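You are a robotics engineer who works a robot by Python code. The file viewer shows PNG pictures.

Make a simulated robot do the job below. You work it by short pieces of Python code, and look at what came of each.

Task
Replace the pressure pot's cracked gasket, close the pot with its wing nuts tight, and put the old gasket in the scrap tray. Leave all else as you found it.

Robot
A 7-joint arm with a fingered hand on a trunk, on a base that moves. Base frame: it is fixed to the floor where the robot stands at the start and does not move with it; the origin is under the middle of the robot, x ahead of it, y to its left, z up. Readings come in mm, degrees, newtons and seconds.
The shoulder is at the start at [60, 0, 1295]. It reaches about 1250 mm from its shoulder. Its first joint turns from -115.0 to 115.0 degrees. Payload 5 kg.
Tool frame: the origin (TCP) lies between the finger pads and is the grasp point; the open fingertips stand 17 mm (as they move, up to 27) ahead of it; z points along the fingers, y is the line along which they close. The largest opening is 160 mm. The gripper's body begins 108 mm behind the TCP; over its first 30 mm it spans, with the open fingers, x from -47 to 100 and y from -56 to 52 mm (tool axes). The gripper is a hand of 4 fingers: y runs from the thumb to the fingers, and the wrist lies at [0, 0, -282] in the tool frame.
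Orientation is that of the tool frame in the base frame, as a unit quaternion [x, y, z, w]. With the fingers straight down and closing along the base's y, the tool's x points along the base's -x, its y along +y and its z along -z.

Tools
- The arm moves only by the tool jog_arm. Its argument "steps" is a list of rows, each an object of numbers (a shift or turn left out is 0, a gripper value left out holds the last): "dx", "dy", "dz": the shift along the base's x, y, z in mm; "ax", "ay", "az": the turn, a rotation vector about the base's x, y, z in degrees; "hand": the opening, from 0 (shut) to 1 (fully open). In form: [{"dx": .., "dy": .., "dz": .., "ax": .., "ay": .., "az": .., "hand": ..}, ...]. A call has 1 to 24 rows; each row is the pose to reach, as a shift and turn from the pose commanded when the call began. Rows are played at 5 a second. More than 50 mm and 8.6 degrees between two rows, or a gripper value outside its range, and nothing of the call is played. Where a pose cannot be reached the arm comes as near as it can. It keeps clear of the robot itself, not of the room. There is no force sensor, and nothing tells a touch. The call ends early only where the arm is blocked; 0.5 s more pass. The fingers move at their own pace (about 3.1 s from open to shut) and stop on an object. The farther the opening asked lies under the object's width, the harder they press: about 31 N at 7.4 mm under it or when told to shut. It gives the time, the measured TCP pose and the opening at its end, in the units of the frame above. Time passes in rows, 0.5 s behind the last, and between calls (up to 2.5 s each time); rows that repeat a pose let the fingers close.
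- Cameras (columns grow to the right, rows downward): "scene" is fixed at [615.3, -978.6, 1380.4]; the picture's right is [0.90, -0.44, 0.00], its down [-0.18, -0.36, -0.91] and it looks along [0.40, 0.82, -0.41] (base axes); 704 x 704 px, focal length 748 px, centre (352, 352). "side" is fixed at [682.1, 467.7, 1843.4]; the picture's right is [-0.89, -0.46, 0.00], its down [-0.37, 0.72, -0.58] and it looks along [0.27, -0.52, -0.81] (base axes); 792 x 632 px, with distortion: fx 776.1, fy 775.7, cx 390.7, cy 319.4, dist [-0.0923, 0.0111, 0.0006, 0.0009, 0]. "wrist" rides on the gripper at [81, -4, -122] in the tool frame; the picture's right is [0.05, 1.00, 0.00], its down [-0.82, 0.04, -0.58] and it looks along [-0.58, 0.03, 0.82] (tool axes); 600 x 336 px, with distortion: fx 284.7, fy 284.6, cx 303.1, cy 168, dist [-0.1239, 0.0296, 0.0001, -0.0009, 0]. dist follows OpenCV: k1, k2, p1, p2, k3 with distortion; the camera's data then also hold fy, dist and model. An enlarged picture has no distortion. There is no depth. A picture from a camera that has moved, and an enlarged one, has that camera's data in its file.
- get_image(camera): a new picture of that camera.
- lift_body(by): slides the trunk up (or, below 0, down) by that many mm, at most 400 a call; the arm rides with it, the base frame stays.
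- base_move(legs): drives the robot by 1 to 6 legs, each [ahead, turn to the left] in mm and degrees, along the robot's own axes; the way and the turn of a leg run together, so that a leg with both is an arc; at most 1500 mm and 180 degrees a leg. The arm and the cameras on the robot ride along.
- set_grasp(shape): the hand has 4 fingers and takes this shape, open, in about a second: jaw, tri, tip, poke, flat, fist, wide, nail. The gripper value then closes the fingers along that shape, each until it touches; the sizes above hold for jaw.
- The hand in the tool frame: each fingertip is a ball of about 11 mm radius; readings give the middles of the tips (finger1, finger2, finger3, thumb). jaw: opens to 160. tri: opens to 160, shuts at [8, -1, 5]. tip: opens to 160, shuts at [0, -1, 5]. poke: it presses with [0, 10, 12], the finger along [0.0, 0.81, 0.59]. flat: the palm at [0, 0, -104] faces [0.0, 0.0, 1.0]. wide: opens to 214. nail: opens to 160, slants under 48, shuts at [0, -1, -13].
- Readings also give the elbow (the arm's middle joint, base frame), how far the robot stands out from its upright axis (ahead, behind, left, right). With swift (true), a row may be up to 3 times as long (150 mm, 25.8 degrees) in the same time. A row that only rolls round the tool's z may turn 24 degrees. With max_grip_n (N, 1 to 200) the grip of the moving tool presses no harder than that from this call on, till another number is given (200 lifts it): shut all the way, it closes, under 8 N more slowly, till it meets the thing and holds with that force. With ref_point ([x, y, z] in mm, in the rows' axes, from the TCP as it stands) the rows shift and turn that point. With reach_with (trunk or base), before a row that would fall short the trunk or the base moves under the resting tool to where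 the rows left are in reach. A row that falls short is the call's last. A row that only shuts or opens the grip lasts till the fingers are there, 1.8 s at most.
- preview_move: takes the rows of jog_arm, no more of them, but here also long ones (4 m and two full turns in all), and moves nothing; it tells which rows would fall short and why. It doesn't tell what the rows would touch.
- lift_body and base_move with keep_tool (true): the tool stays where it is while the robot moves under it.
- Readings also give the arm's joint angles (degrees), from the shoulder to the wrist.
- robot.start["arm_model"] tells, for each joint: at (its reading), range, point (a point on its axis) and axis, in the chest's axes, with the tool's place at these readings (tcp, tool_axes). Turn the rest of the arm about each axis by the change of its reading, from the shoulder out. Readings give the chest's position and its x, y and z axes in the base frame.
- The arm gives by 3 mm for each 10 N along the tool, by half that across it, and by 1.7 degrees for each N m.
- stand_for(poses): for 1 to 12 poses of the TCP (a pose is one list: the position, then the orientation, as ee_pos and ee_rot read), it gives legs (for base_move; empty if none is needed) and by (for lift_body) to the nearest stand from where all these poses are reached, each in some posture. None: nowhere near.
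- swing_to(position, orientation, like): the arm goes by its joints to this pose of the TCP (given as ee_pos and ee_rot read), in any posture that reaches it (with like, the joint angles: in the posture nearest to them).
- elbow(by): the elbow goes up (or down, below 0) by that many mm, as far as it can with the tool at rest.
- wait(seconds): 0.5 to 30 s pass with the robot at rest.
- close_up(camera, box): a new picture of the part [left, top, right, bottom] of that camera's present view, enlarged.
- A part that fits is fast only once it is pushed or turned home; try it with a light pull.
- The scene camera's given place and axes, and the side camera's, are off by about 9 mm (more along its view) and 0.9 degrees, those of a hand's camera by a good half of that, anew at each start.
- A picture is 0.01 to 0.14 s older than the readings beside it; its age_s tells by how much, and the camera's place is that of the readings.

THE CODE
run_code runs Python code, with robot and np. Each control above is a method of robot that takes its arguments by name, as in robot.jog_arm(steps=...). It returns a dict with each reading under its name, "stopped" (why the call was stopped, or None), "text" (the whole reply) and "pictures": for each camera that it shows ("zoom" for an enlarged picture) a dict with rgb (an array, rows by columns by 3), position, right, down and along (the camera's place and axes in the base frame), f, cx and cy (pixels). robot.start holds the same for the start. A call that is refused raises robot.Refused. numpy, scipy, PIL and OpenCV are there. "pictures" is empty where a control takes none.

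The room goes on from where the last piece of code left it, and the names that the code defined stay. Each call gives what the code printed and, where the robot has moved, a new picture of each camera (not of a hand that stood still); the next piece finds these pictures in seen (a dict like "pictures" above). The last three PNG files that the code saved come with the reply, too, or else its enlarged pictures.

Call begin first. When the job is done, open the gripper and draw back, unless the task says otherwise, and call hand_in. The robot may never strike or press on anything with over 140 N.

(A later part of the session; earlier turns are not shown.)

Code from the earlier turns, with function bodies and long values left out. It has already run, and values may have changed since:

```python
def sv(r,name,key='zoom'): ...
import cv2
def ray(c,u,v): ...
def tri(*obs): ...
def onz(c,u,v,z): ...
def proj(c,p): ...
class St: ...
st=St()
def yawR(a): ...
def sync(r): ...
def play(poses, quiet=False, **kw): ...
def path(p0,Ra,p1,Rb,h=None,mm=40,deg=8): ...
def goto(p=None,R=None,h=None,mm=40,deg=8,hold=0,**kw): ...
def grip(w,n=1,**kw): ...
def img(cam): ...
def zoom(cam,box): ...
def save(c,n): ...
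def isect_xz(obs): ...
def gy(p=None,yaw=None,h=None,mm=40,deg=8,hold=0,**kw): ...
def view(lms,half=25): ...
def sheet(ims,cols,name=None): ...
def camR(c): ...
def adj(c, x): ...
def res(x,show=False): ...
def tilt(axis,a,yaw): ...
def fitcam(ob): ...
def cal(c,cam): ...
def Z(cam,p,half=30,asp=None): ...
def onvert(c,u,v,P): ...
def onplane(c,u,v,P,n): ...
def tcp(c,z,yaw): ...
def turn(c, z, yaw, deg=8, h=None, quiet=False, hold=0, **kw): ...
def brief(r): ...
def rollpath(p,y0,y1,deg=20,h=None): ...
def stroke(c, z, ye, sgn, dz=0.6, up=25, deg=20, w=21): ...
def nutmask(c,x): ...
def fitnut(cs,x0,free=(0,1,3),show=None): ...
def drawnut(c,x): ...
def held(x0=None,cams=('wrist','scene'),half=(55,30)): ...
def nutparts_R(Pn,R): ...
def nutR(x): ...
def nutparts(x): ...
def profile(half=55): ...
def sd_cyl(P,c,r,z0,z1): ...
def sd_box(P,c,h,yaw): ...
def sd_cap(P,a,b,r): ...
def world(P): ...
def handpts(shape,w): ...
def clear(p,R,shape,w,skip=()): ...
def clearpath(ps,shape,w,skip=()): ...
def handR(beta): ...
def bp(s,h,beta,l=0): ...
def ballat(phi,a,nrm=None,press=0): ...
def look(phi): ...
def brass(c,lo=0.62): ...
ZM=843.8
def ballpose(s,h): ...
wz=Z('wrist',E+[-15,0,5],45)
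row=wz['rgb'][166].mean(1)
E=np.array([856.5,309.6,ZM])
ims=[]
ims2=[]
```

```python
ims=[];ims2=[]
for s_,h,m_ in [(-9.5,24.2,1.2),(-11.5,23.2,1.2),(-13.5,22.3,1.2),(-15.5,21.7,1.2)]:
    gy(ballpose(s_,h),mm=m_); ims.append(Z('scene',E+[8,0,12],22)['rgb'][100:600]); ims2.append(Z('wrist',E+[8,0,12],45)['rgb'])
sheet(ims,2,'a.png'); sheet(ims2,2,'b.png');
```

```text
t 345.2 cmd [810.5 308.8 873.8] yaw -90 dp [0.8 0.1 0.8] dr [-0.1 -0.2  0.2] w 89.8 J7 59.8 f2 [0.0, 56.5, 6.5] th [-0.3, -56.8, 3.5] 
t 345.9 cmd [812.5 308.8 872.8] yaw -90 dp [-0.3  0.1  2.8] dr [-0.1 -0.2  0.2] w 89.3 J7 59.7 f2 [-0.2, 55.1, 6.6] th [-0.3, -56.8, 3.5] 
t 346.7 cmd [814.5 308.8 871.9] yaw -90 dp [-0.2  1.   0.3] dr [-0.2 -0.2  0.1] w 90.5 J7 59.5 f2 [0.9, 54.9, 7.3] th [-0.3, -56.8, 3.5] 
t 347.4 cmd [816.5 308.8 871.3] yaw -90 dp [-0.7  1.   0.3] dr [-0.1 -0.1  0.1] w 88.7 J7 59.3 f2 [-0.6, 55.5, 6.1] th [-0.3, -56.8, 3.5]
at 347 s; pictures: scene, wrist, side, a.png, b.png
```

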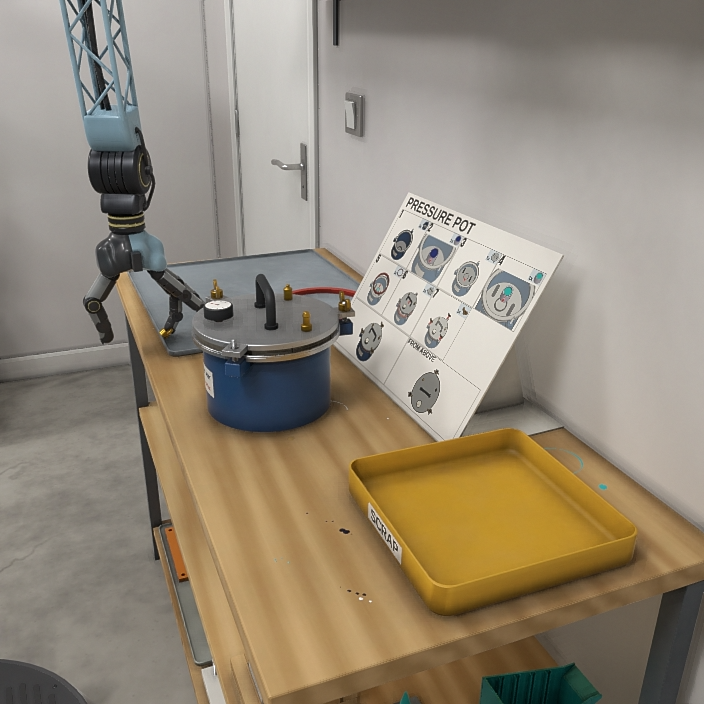

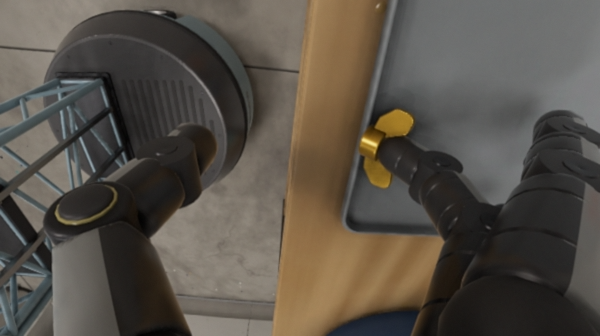

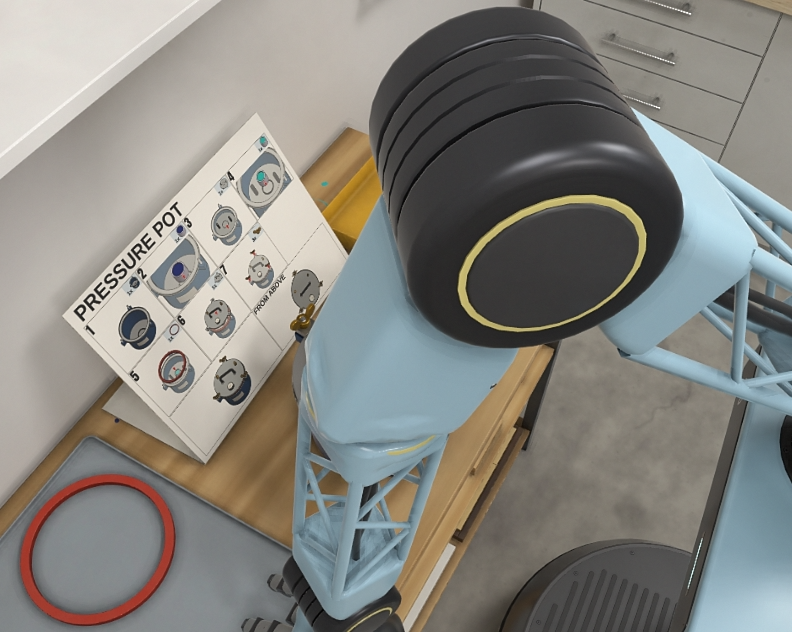

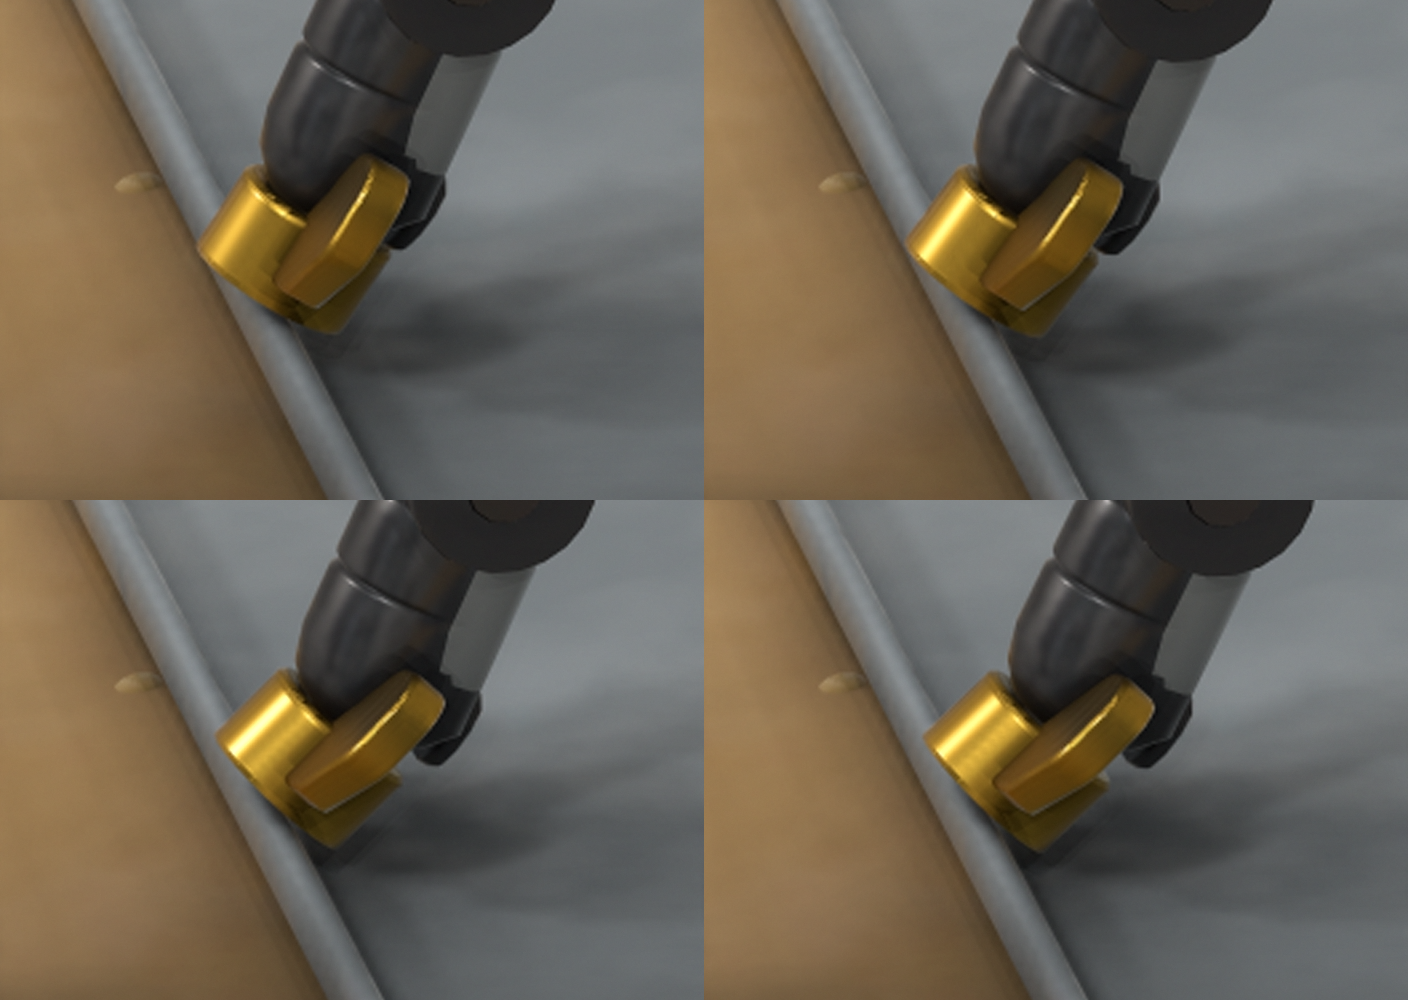

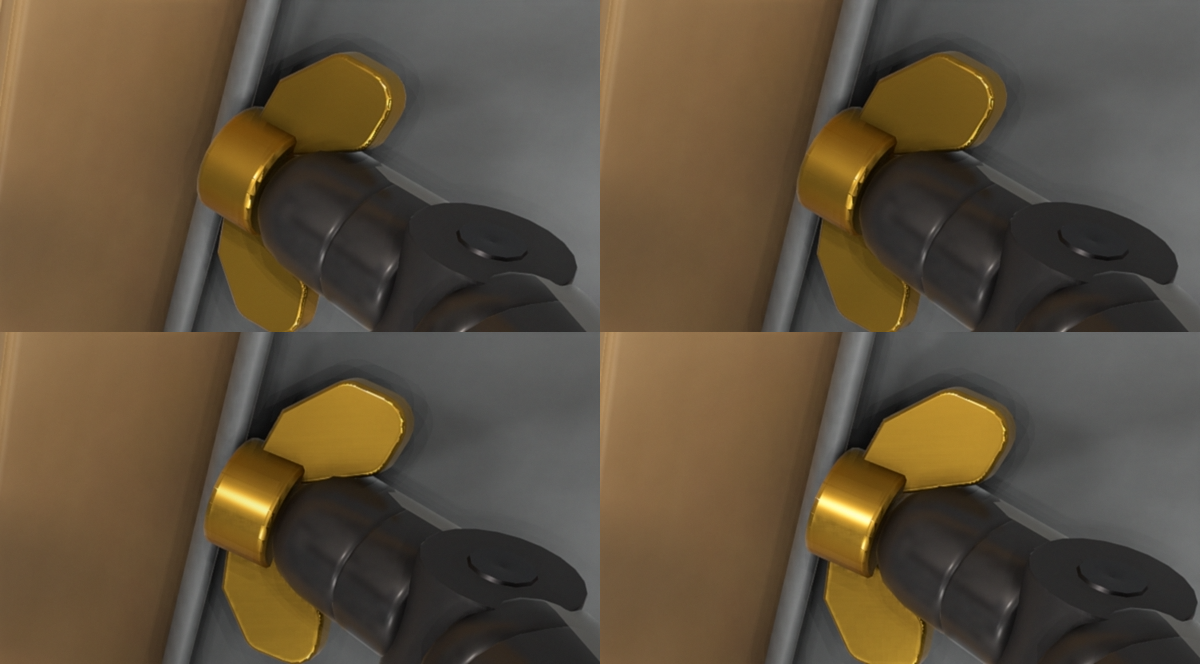

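```python
play([(ballpose(s_,h),yawR(-90),None) for s_,h in[(-17,21.7),(-18.5,21.2),(-20,20.3),(-21.5,19.3),(-23,19.3),(-26,20),(-26,24)]])
i0=Z('scene',E+[8,0,12],22)['rgb'][100:600]
ims=[i0];ims2=[Z('wrist',E+[8,0,12],45)['rgb']]
for s_,h,m_ in [(-18.5,24.3,1.5),(-15,26,1.5),(-12,27,1.5)]:
    gy(ballpose(s_,h),mm=m_); ims.append(Z('scene',E+[8,0,12],22)['rgb'][100:600]); ims2.append(Z('wrist',E+[8,0,12],45)['rgb'])
sheet(ims,2,'a.png'); sheet(ims2,2,'b.png');
```

```text
t 349.1 cmd [827.  308.8 873.6] yaw -90 dp [ 0.3  0.1 -0.3] dr [-0.1 -0.1  0.2] w 88.8 J7 58.4 f2 [-0.6, 55.5, 6.1] th [-0.3, -56.8, 3.5] 
t 350.8 cmd [819.5 308.8 873.9] yaw -90 dp [0.9 1.1 1.5] dr [-0.1 -0.1  0.2] w 89.1 J7 58.8 f2 [0.3, 56.4, 6.2] th [-0.3, -56.8, 3.5] 
t 351.7 cmd [816.  308.8 875.6] yaw -90 dp [-0.2  1.2  1.5] dr [-0.1 -0.1  0.2] w 91.4 J7 59.0 f2 [-0.3, 56.8, 7.9] th [-0.3, -56.8, 3.5] 
t 352.8 cmd [813.  308.8 876.6] yaw -90 dp [-0.4  2.2  0.5] dr [-0.1 -0.2  0.2] w 89.8 J7 59.1 f2 [0.0, 55.9, 6.1] th [-0.3, -56.8, 3.5]
at 353 s; pictures: scene, wrist, side, a.png, b.png
```

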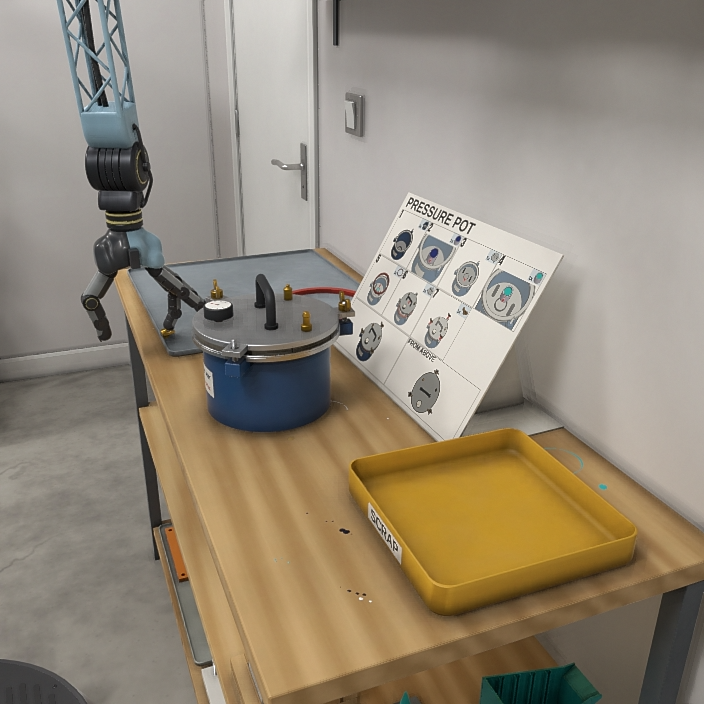

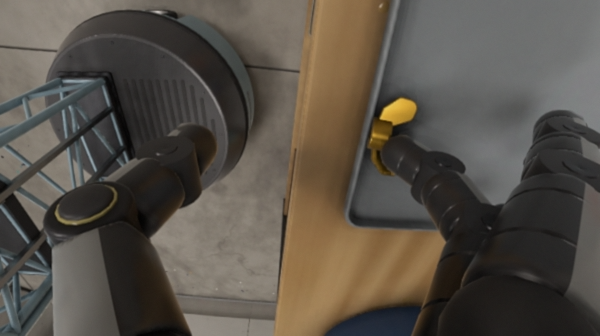

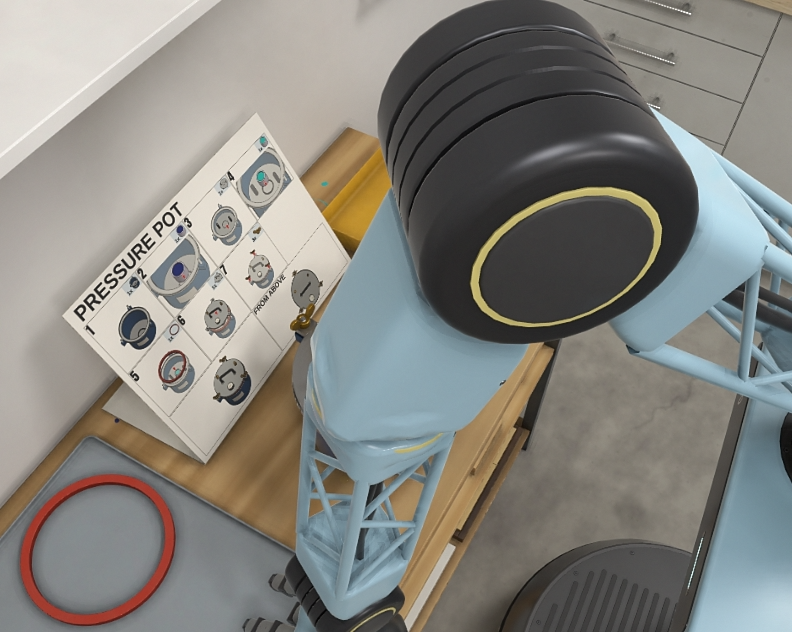

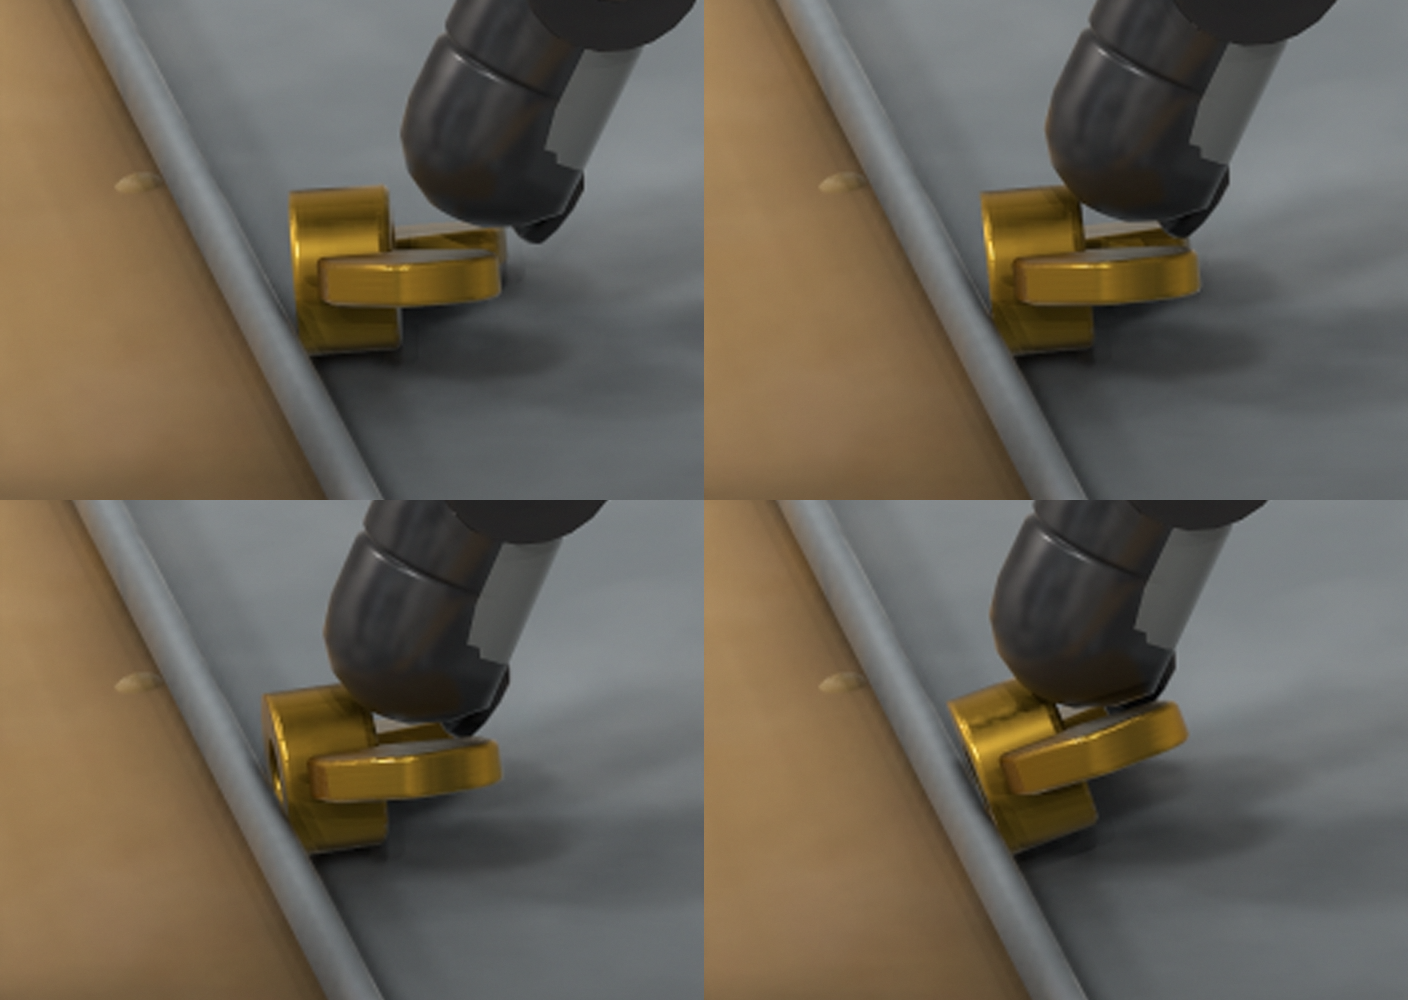

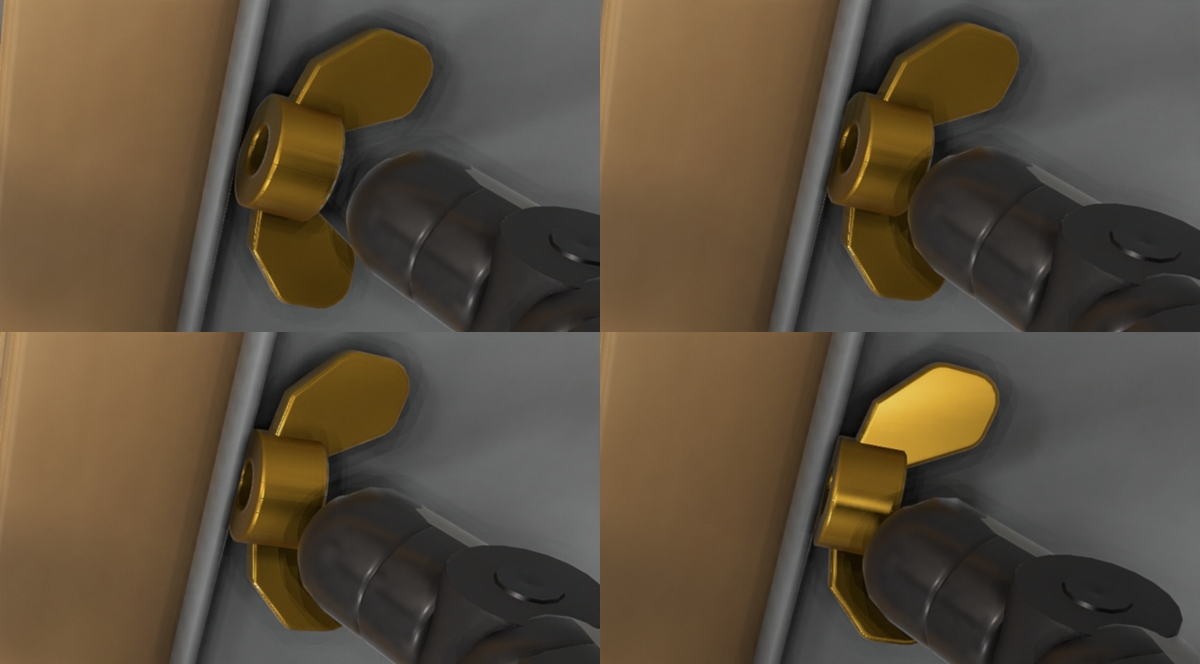

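```python
def state(x0):
    cs=[Z('wrist',E+[8,0,12],45),Z('scene',E+[8,0,12],22)]
    cs[1]=dict(cs[1]); cs[1]['cy']=cs[1]['cy']+SOFF[1]; cs[1]['cx']=cs[1]['cx']+SOFF[0]
    x,ims=fitnut(cs,x0,free=(0,1,2,3,4,5))
    R=nutR(x); A=R.apply([0,0,1]); Nn=np.array([0,0,1.])-A*A[2]; Nn/=np.linalg.norm(Nn); L=np.cross(Nn,A)
    bottom=x[:3]-Nn*9.3
    b=st.p+[0.3,0.8,0.6]+st.R.apply(st.r['fingertips'][1]); q=b-x[:3]
    print('phi',round(np.degrees(np.arcsin(A[2])),1),'head',round(np.degrees(np.arctan2(A[1],A[0])),1),'roll',round(x[5],1),'bottom edge s,y,h',np.array([E[0]-bottom[0],bottom[1],bottom[2]-ZM]).round(1),'ball a,d,lat',np.array([q@A,q@Nn+9.3,q@L]).round(1),'ball y',round(b[1],1))
    return x,np.hstack([ims[0],cv2.resize(ims[1],(332,332))])
SOFF=[-4,-12]
x,im=state([858,312,853,-85,-77,0]); print(x); save(im,'a.png')
```

```text
phi 24.5 head 1.7 roll -11.4 bottom edge s,y,h [ -2.7 309.4  -1.3] ball a,d,lat [21.  21.8 -0.1] ball y 309.6
[855.32 309.25 851.01 -88.28 -65.51 -11.43]
at 353 s; pictures: a.png
```

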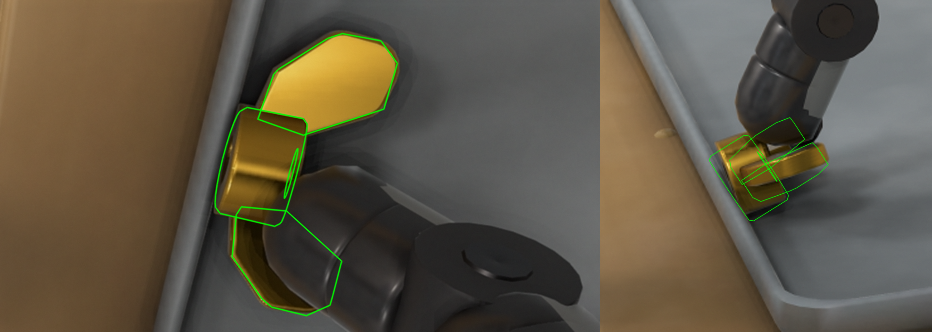

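```python
E[1]=311.0
ims=[];ims2=[]
for s_,h,m_ in [(-10,27.3,1.2),(-8,27.2,1.2),(-6.3,26.6,1.2)]:
    gy(ballpose(s_,h),mm=m_); ims.append(Z('scene',E+[8,0,12],22)['rgb'][100:600]); ims2.append(Z('wrist',E+[8,0,12],45)['rgb'])
sheet(ims,2,'a.png'); sheet(ims2,2,'b.png');
```

```text
t 354.0 cmd [811.  310.2 876.9] yaw -90 dp [ 1.2  0.3 -0.5] dr [-0.2 -0.3  0.2] w 89.7 J7 59.4 f2 [0.0, 55.9, 6.1] th [-0.3, -56.8, 3.5] 
t 354.8 cmd [809.  310.2 876.8] yaw -90 dp [0.4 1.1 1. ] dr [-0.2 -0.3  0.1] w 90.7 J7 59.5 f2 [0.0, 55.9, 6.1] th [-0.3, -56.8, 3.5] 
t 355.4 cmd [807.3 310.2 876.2] yaw -90 dp [1.3 1.7 2. ] dr [-0.2 -0.5  0.1] w 90.9 J7 59.7 f2 [-0.4, 56.6, 5.7] th [-0.3, -56.8, 3.5]
at 355 s; pictures: scene, wrist, side, a.png, b.png
```

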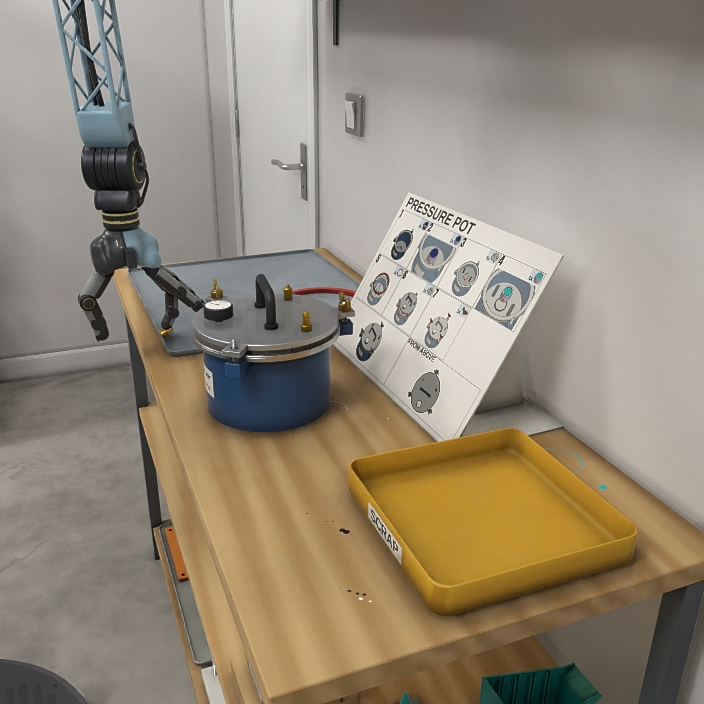

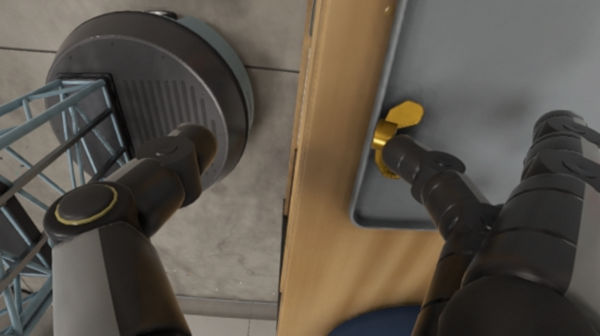

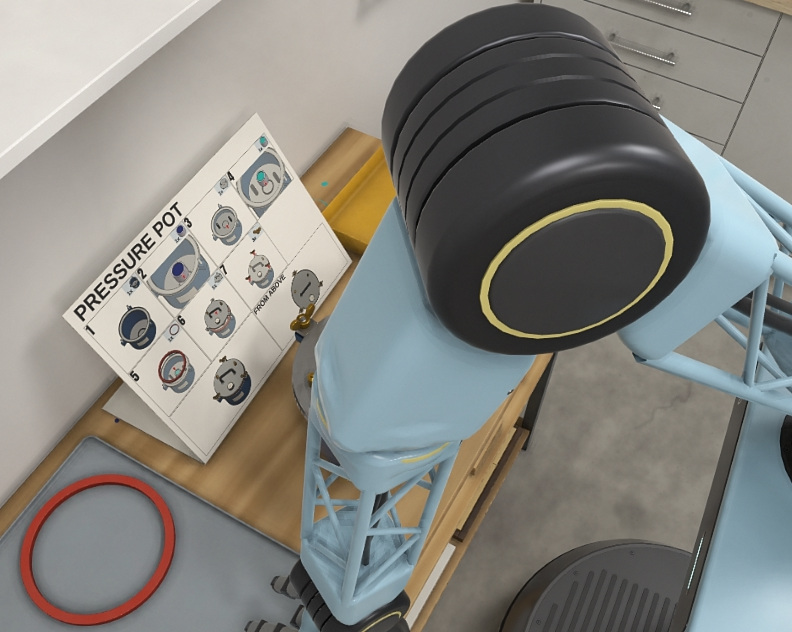

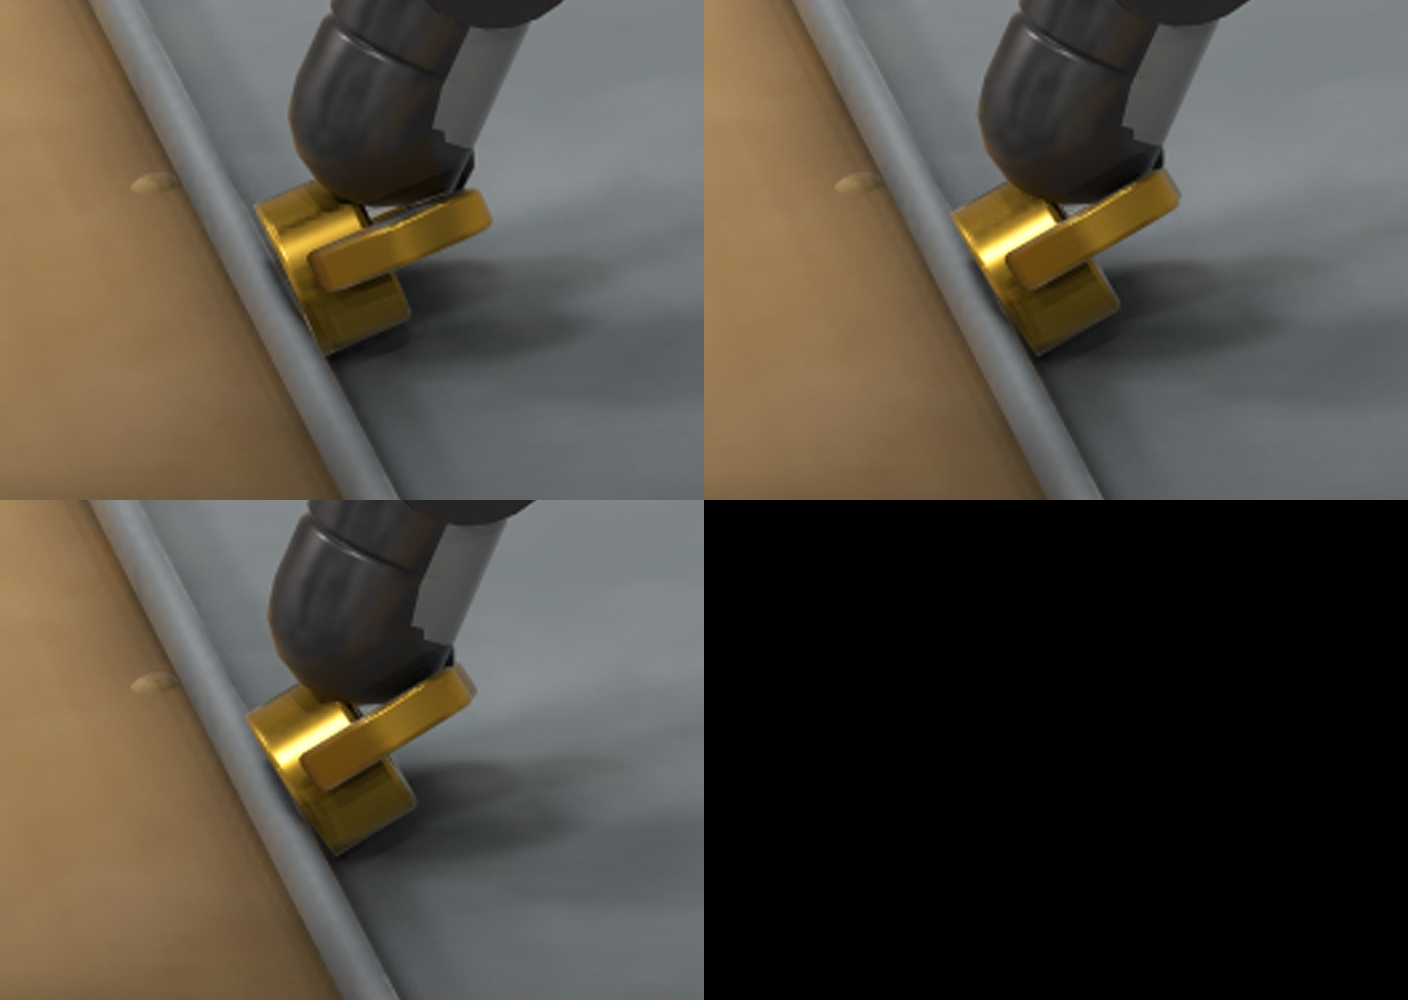

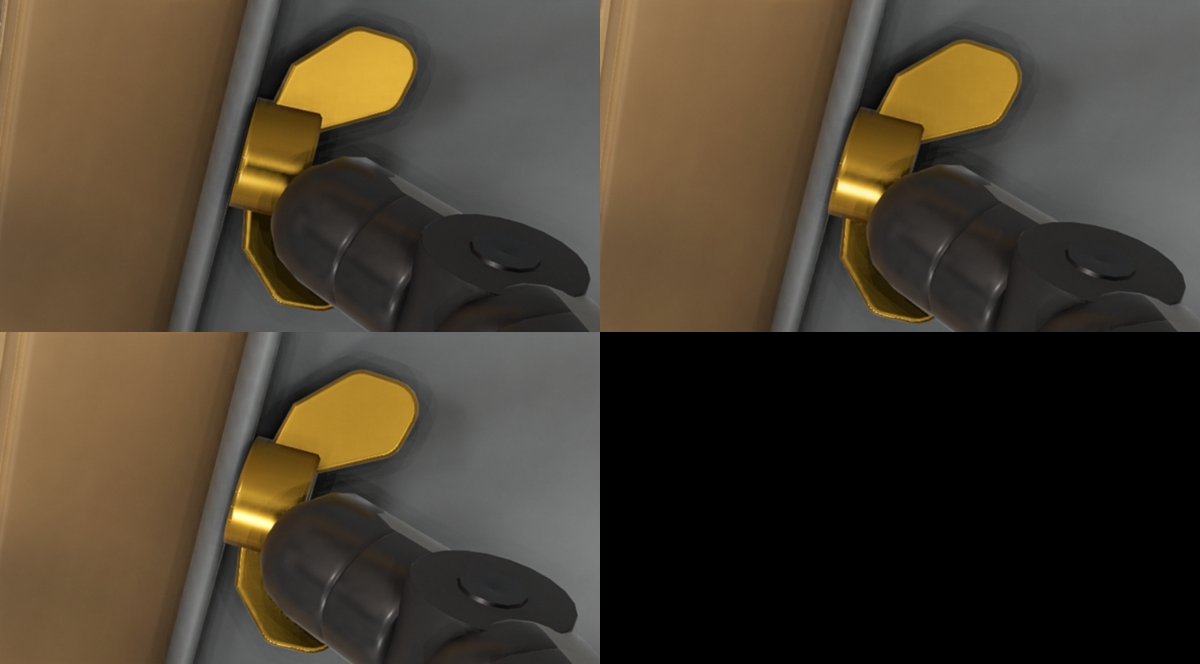

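```python
ims=[];ims2=[]
for s_,h,m_ in [(-4.3,26.5,1.2),(-2.5,26.2,1.2),(-1,25.6,1.2)]:
    gy(ballpose(s_,h),mm=m_); ims.append(Z('scene',E+[8,0,12],22)['rgb'][100:600]); ims2.append(Z('wrist',E+[8,0,12],45)['rgb'])
sheet(ims,2,'a.png'); sheet(ims2,2,'b.png');
```

```text
t 356.3 cmd [805.3 310.2 876.1] yaw -90 dp [0.9 0.1 1.7] dr [ 0.  -0.6  0.2] w 91.0 J7 59.8 f2 [-0.4, 56.6, 5.7] th [-0.3, -56.8, 3.5] 
t 357.0 cmd [803.5 310.2 875.8] yaw -90 dp [2.8 1.2 2. ] dr [-0.1 -0.7  0.2] w 90.3 J7 59.9 f2 [0.6, 56.2, 5.9] th [-0.3, -56.8, 3.5] 
t 357.8 cmd [802.  310.2 875.2] yaw -90 dp [2.3 2.5 3.9] dr [ 0.  -1.   0.3] w 89.7 J7 60.1 f2 [0.6, 56.2, 5.9] th [-0.3, -56.8, 3.5]
at 358 s; pictures: scene, wrist, side, a.png, b.png
```

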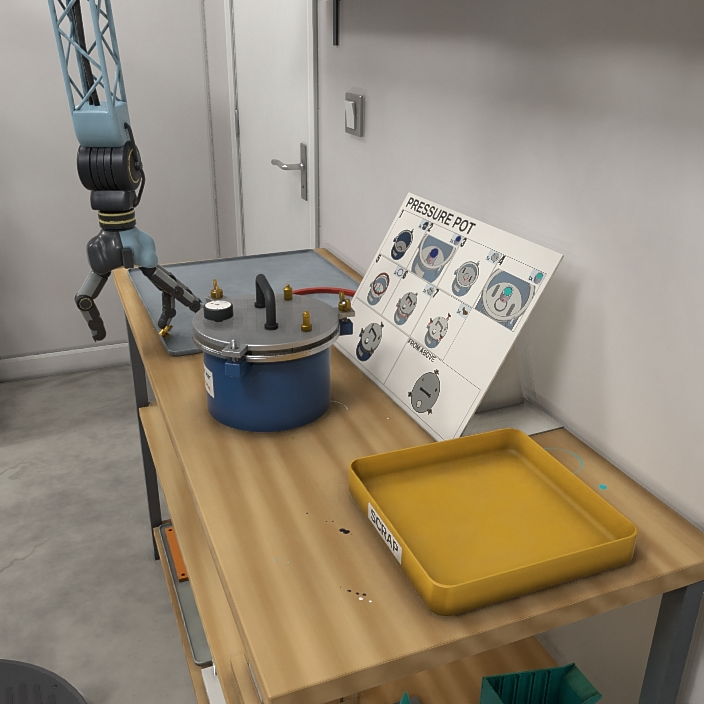

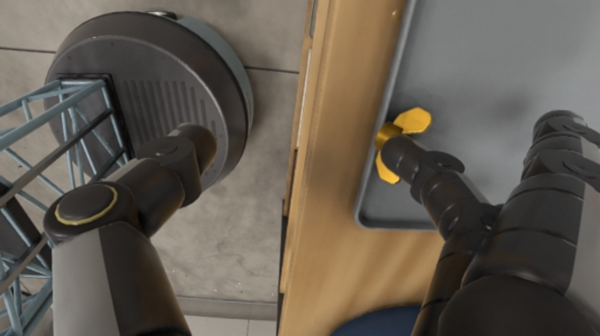

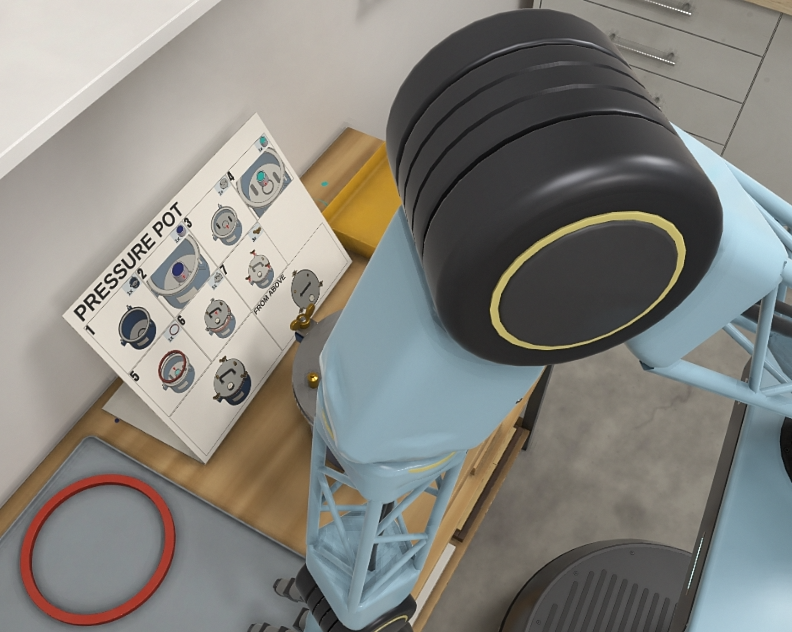

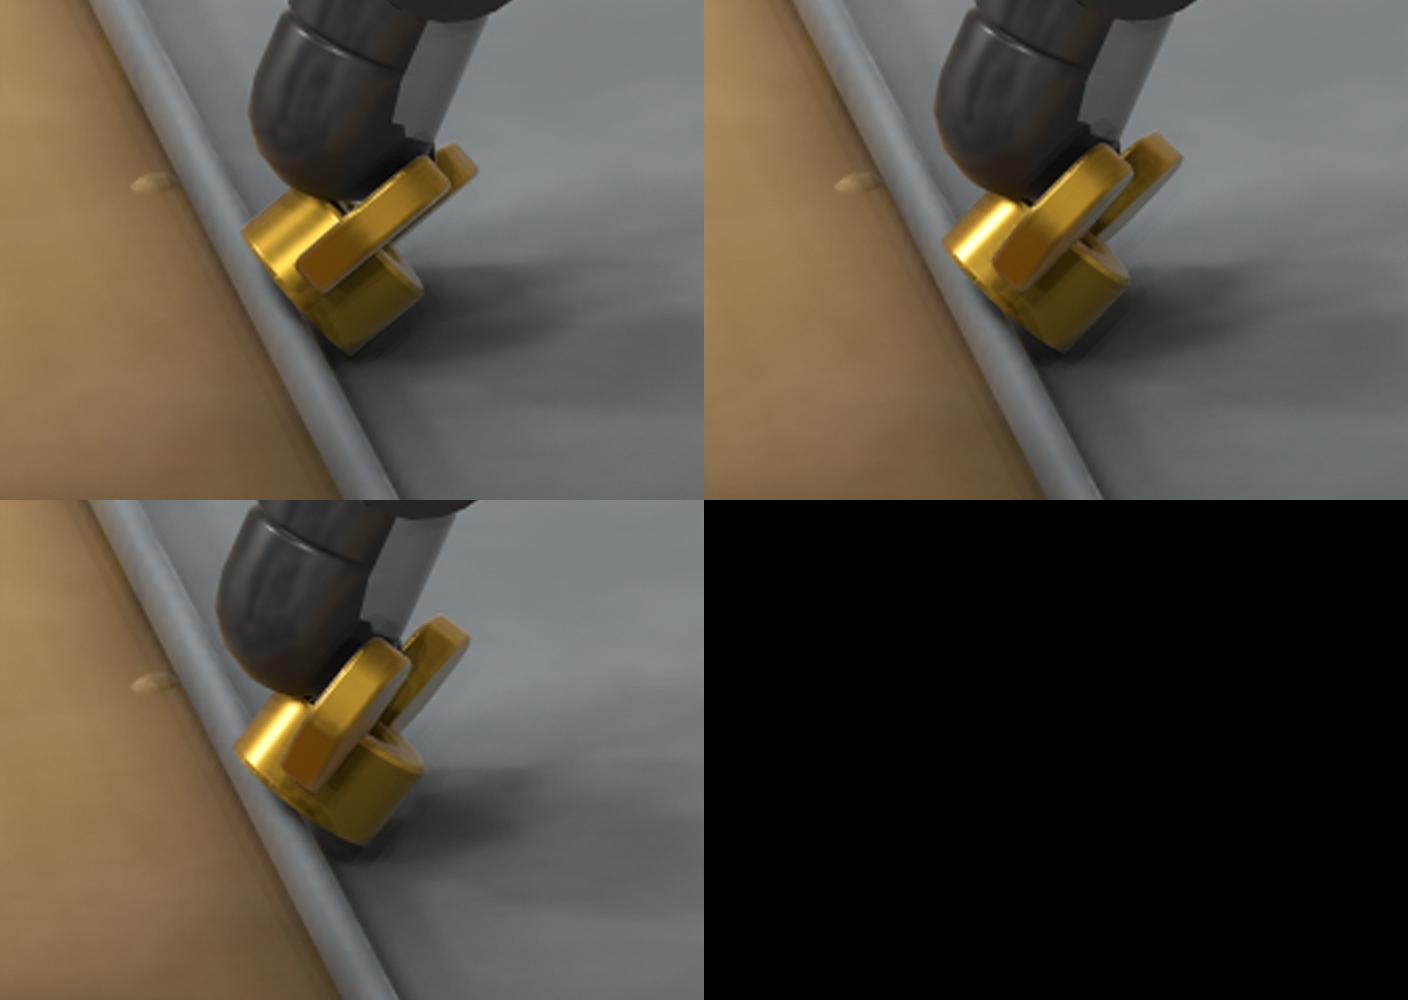

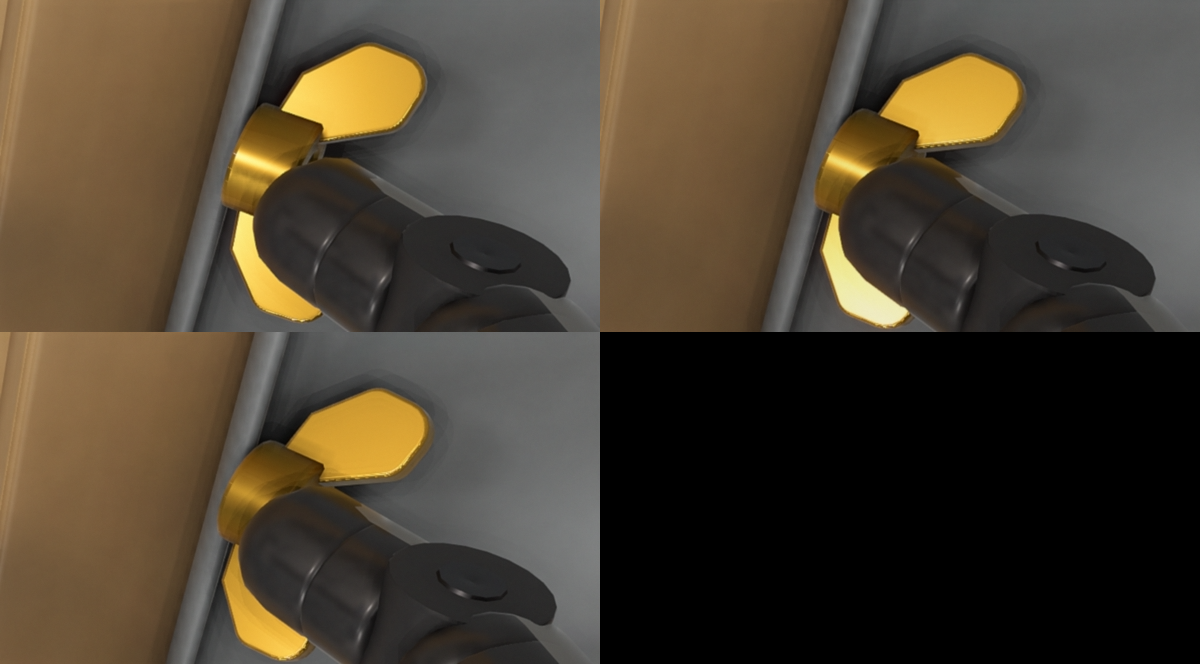

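```python
ims=[];ims2=[]
for s_,h,m_ in [(-3,25.3,1.2),(-4,24.3,1.2),(-4.5,23.3,1.2)]:
    gy(ballpose(s_,h),mm=m_); ims.append(Z('scene',E+[8,0,12],22)['rgb'][100:600]); ims2.append(Z('wrist',E+[8,0,12],45)['rgb'])
sheet(ims,2,'a.png'); sheet(ims2,2,'b.png');
```

```text
t 358.6 cmd [804.  310.2 874.9] yaw -90 dp [0.3 2.3 2.4] dr [-0.1 -0.9  0.5] w 89.3 J7 60.0 f2 [-0.8, 55.2, 5.9] th [-0.3, -56.8, 3.5] 
t 359.2 cmd [805.  310.2 873.9] yaw -90 dp [1.3 1.7 4.9] dr [ 0.  -0.8  0.2] w 89.0 J7 60.0 f2 [-0.8, 55.2, 5.9] th [-0.3, -56.8, 3.5] 
t 359.9 cmd [805.5 310.2 872.9] yaw -90 dp [2.8 1.7 5.2] dr [ 0.1 -1.1  0.3] w 88.1 J7 60.0 f2 [-0.4, 53.3, 6.8] th [-0.3, -56.8, 3.5]
at 360 s; pictures: scene, wrist, side, a.png, b.png
```

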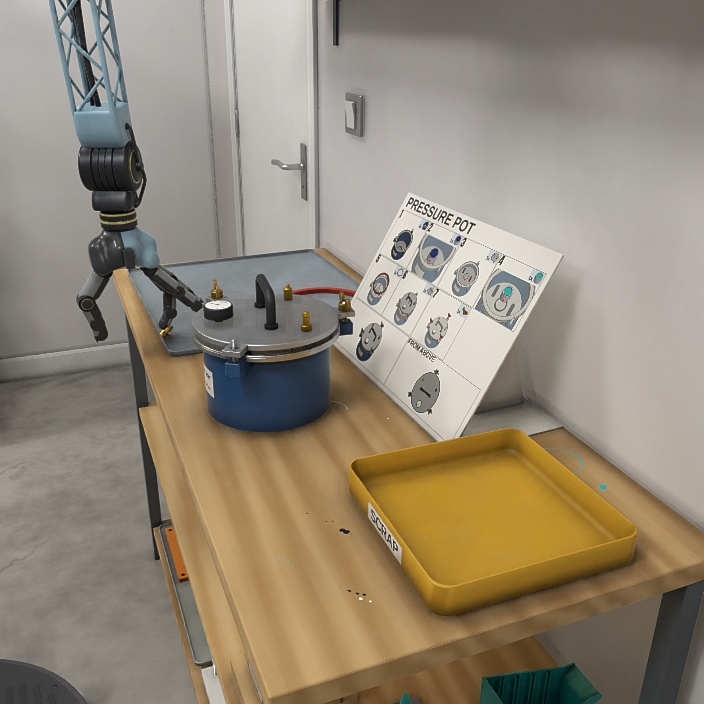

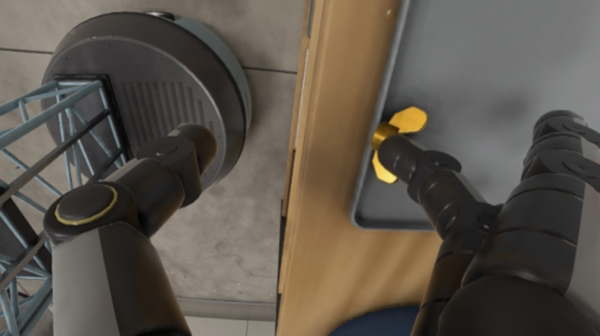

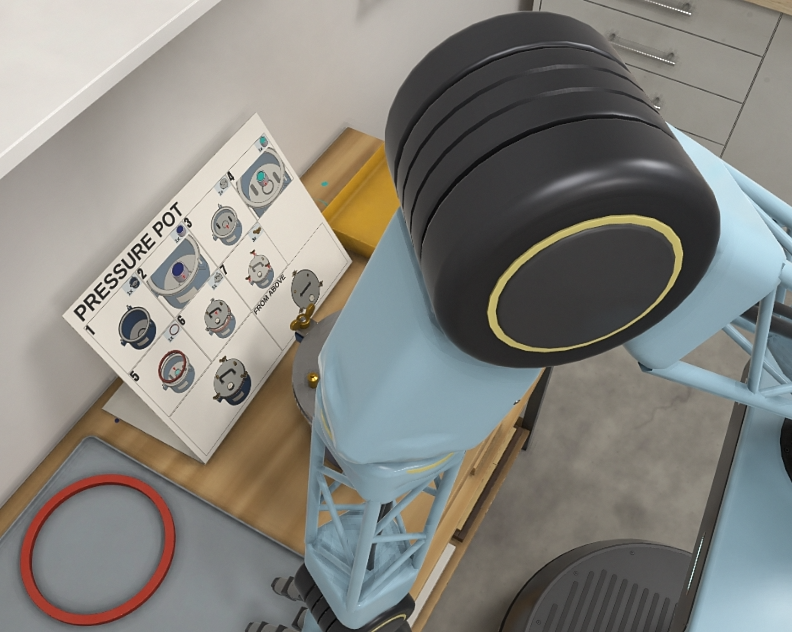

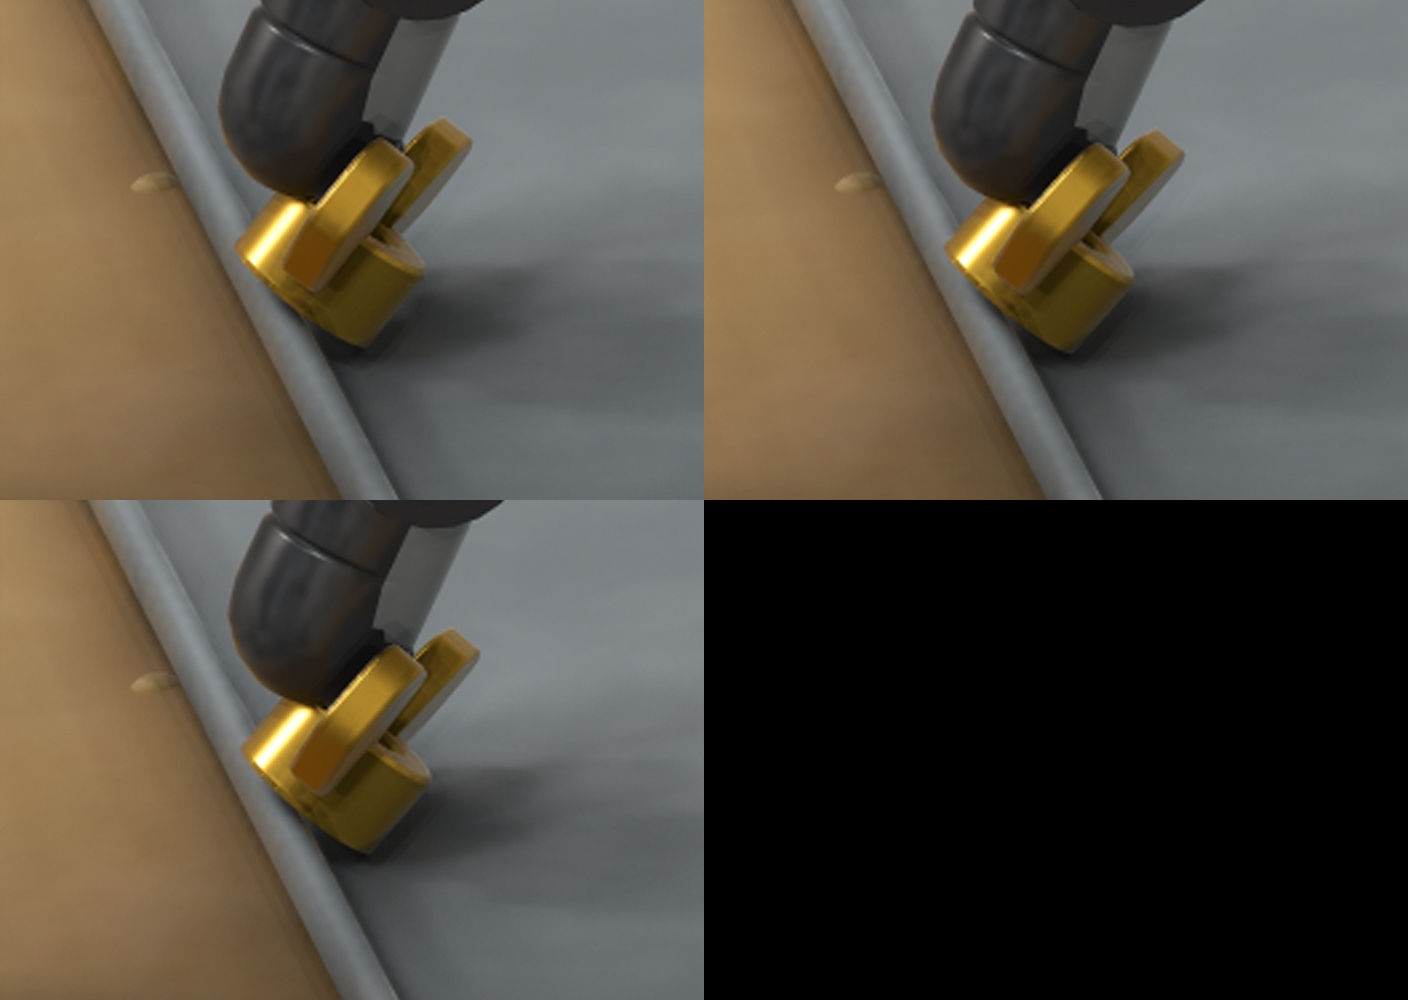

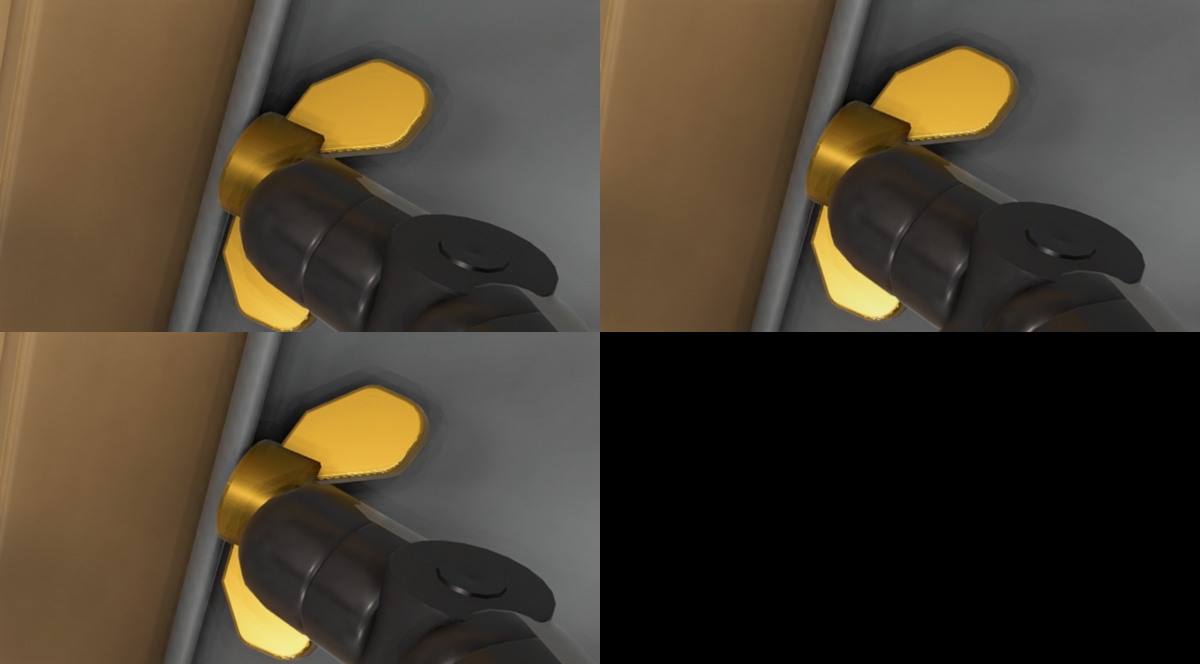

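```python
ims=[];ims2=[]
for s_,h,m_ in [(-1.5,23.5,1.2),(1,23.5,1.2),(3,23.2,1.2),(0,22.4,1.2)]:
    gy(ballpose(s_,h),mm=m_); ims.append(Z('scene',E+[8,0,12],22)['rgb'][100:600]); ims2.append(Z('wrist',E+[8,0,12],45)['rgb'])
sheet(ims,2,'a.png'); sheet(ims2,2,'b.png');
```

```text
t 360.8 cmd [802.5 310.2 873.1] yaw -90 dp [2.6 2.7 4.8] dr [ 0.1 -1.2  0.3] w 90.4 J7 60.2 f2 [0.6, 56.7, 6.1] th [-0.3, -56.8, 3.5] 
t 361.9 cmd [800.  310.2 873.1] yaw -90 dp [3.5 2.6 5.3] dr [ 0.  -1.1  0.3] w 92.2 J7 60.2 f2 [0.1, 58.1, 6.3] th [-0.3, -56.8, 3.5] 
t 362.9 cmd [798.  310.2 872.8] yaw -90 dp [3.6 1.3 4.2] dr [ 0.1 -1.2  0.3] w 90.7 J7 60.3 f2 [-0.4, 57.0, 6.3] th [-0.3, -56.8, 3.5] 
t 363.7 cmd [801.  310.2 872. ] yaw -90 dp [2.6 1.9 4.7] dr [ 0.1 -1.2 -0. ] w 88.8 J7 60.3 f2 [0.3, 55.0, 6.2] th [-0.3, -56.8, 3.5]
at 364 s; pictures: scene, wrist, side, a.png, b.png
```

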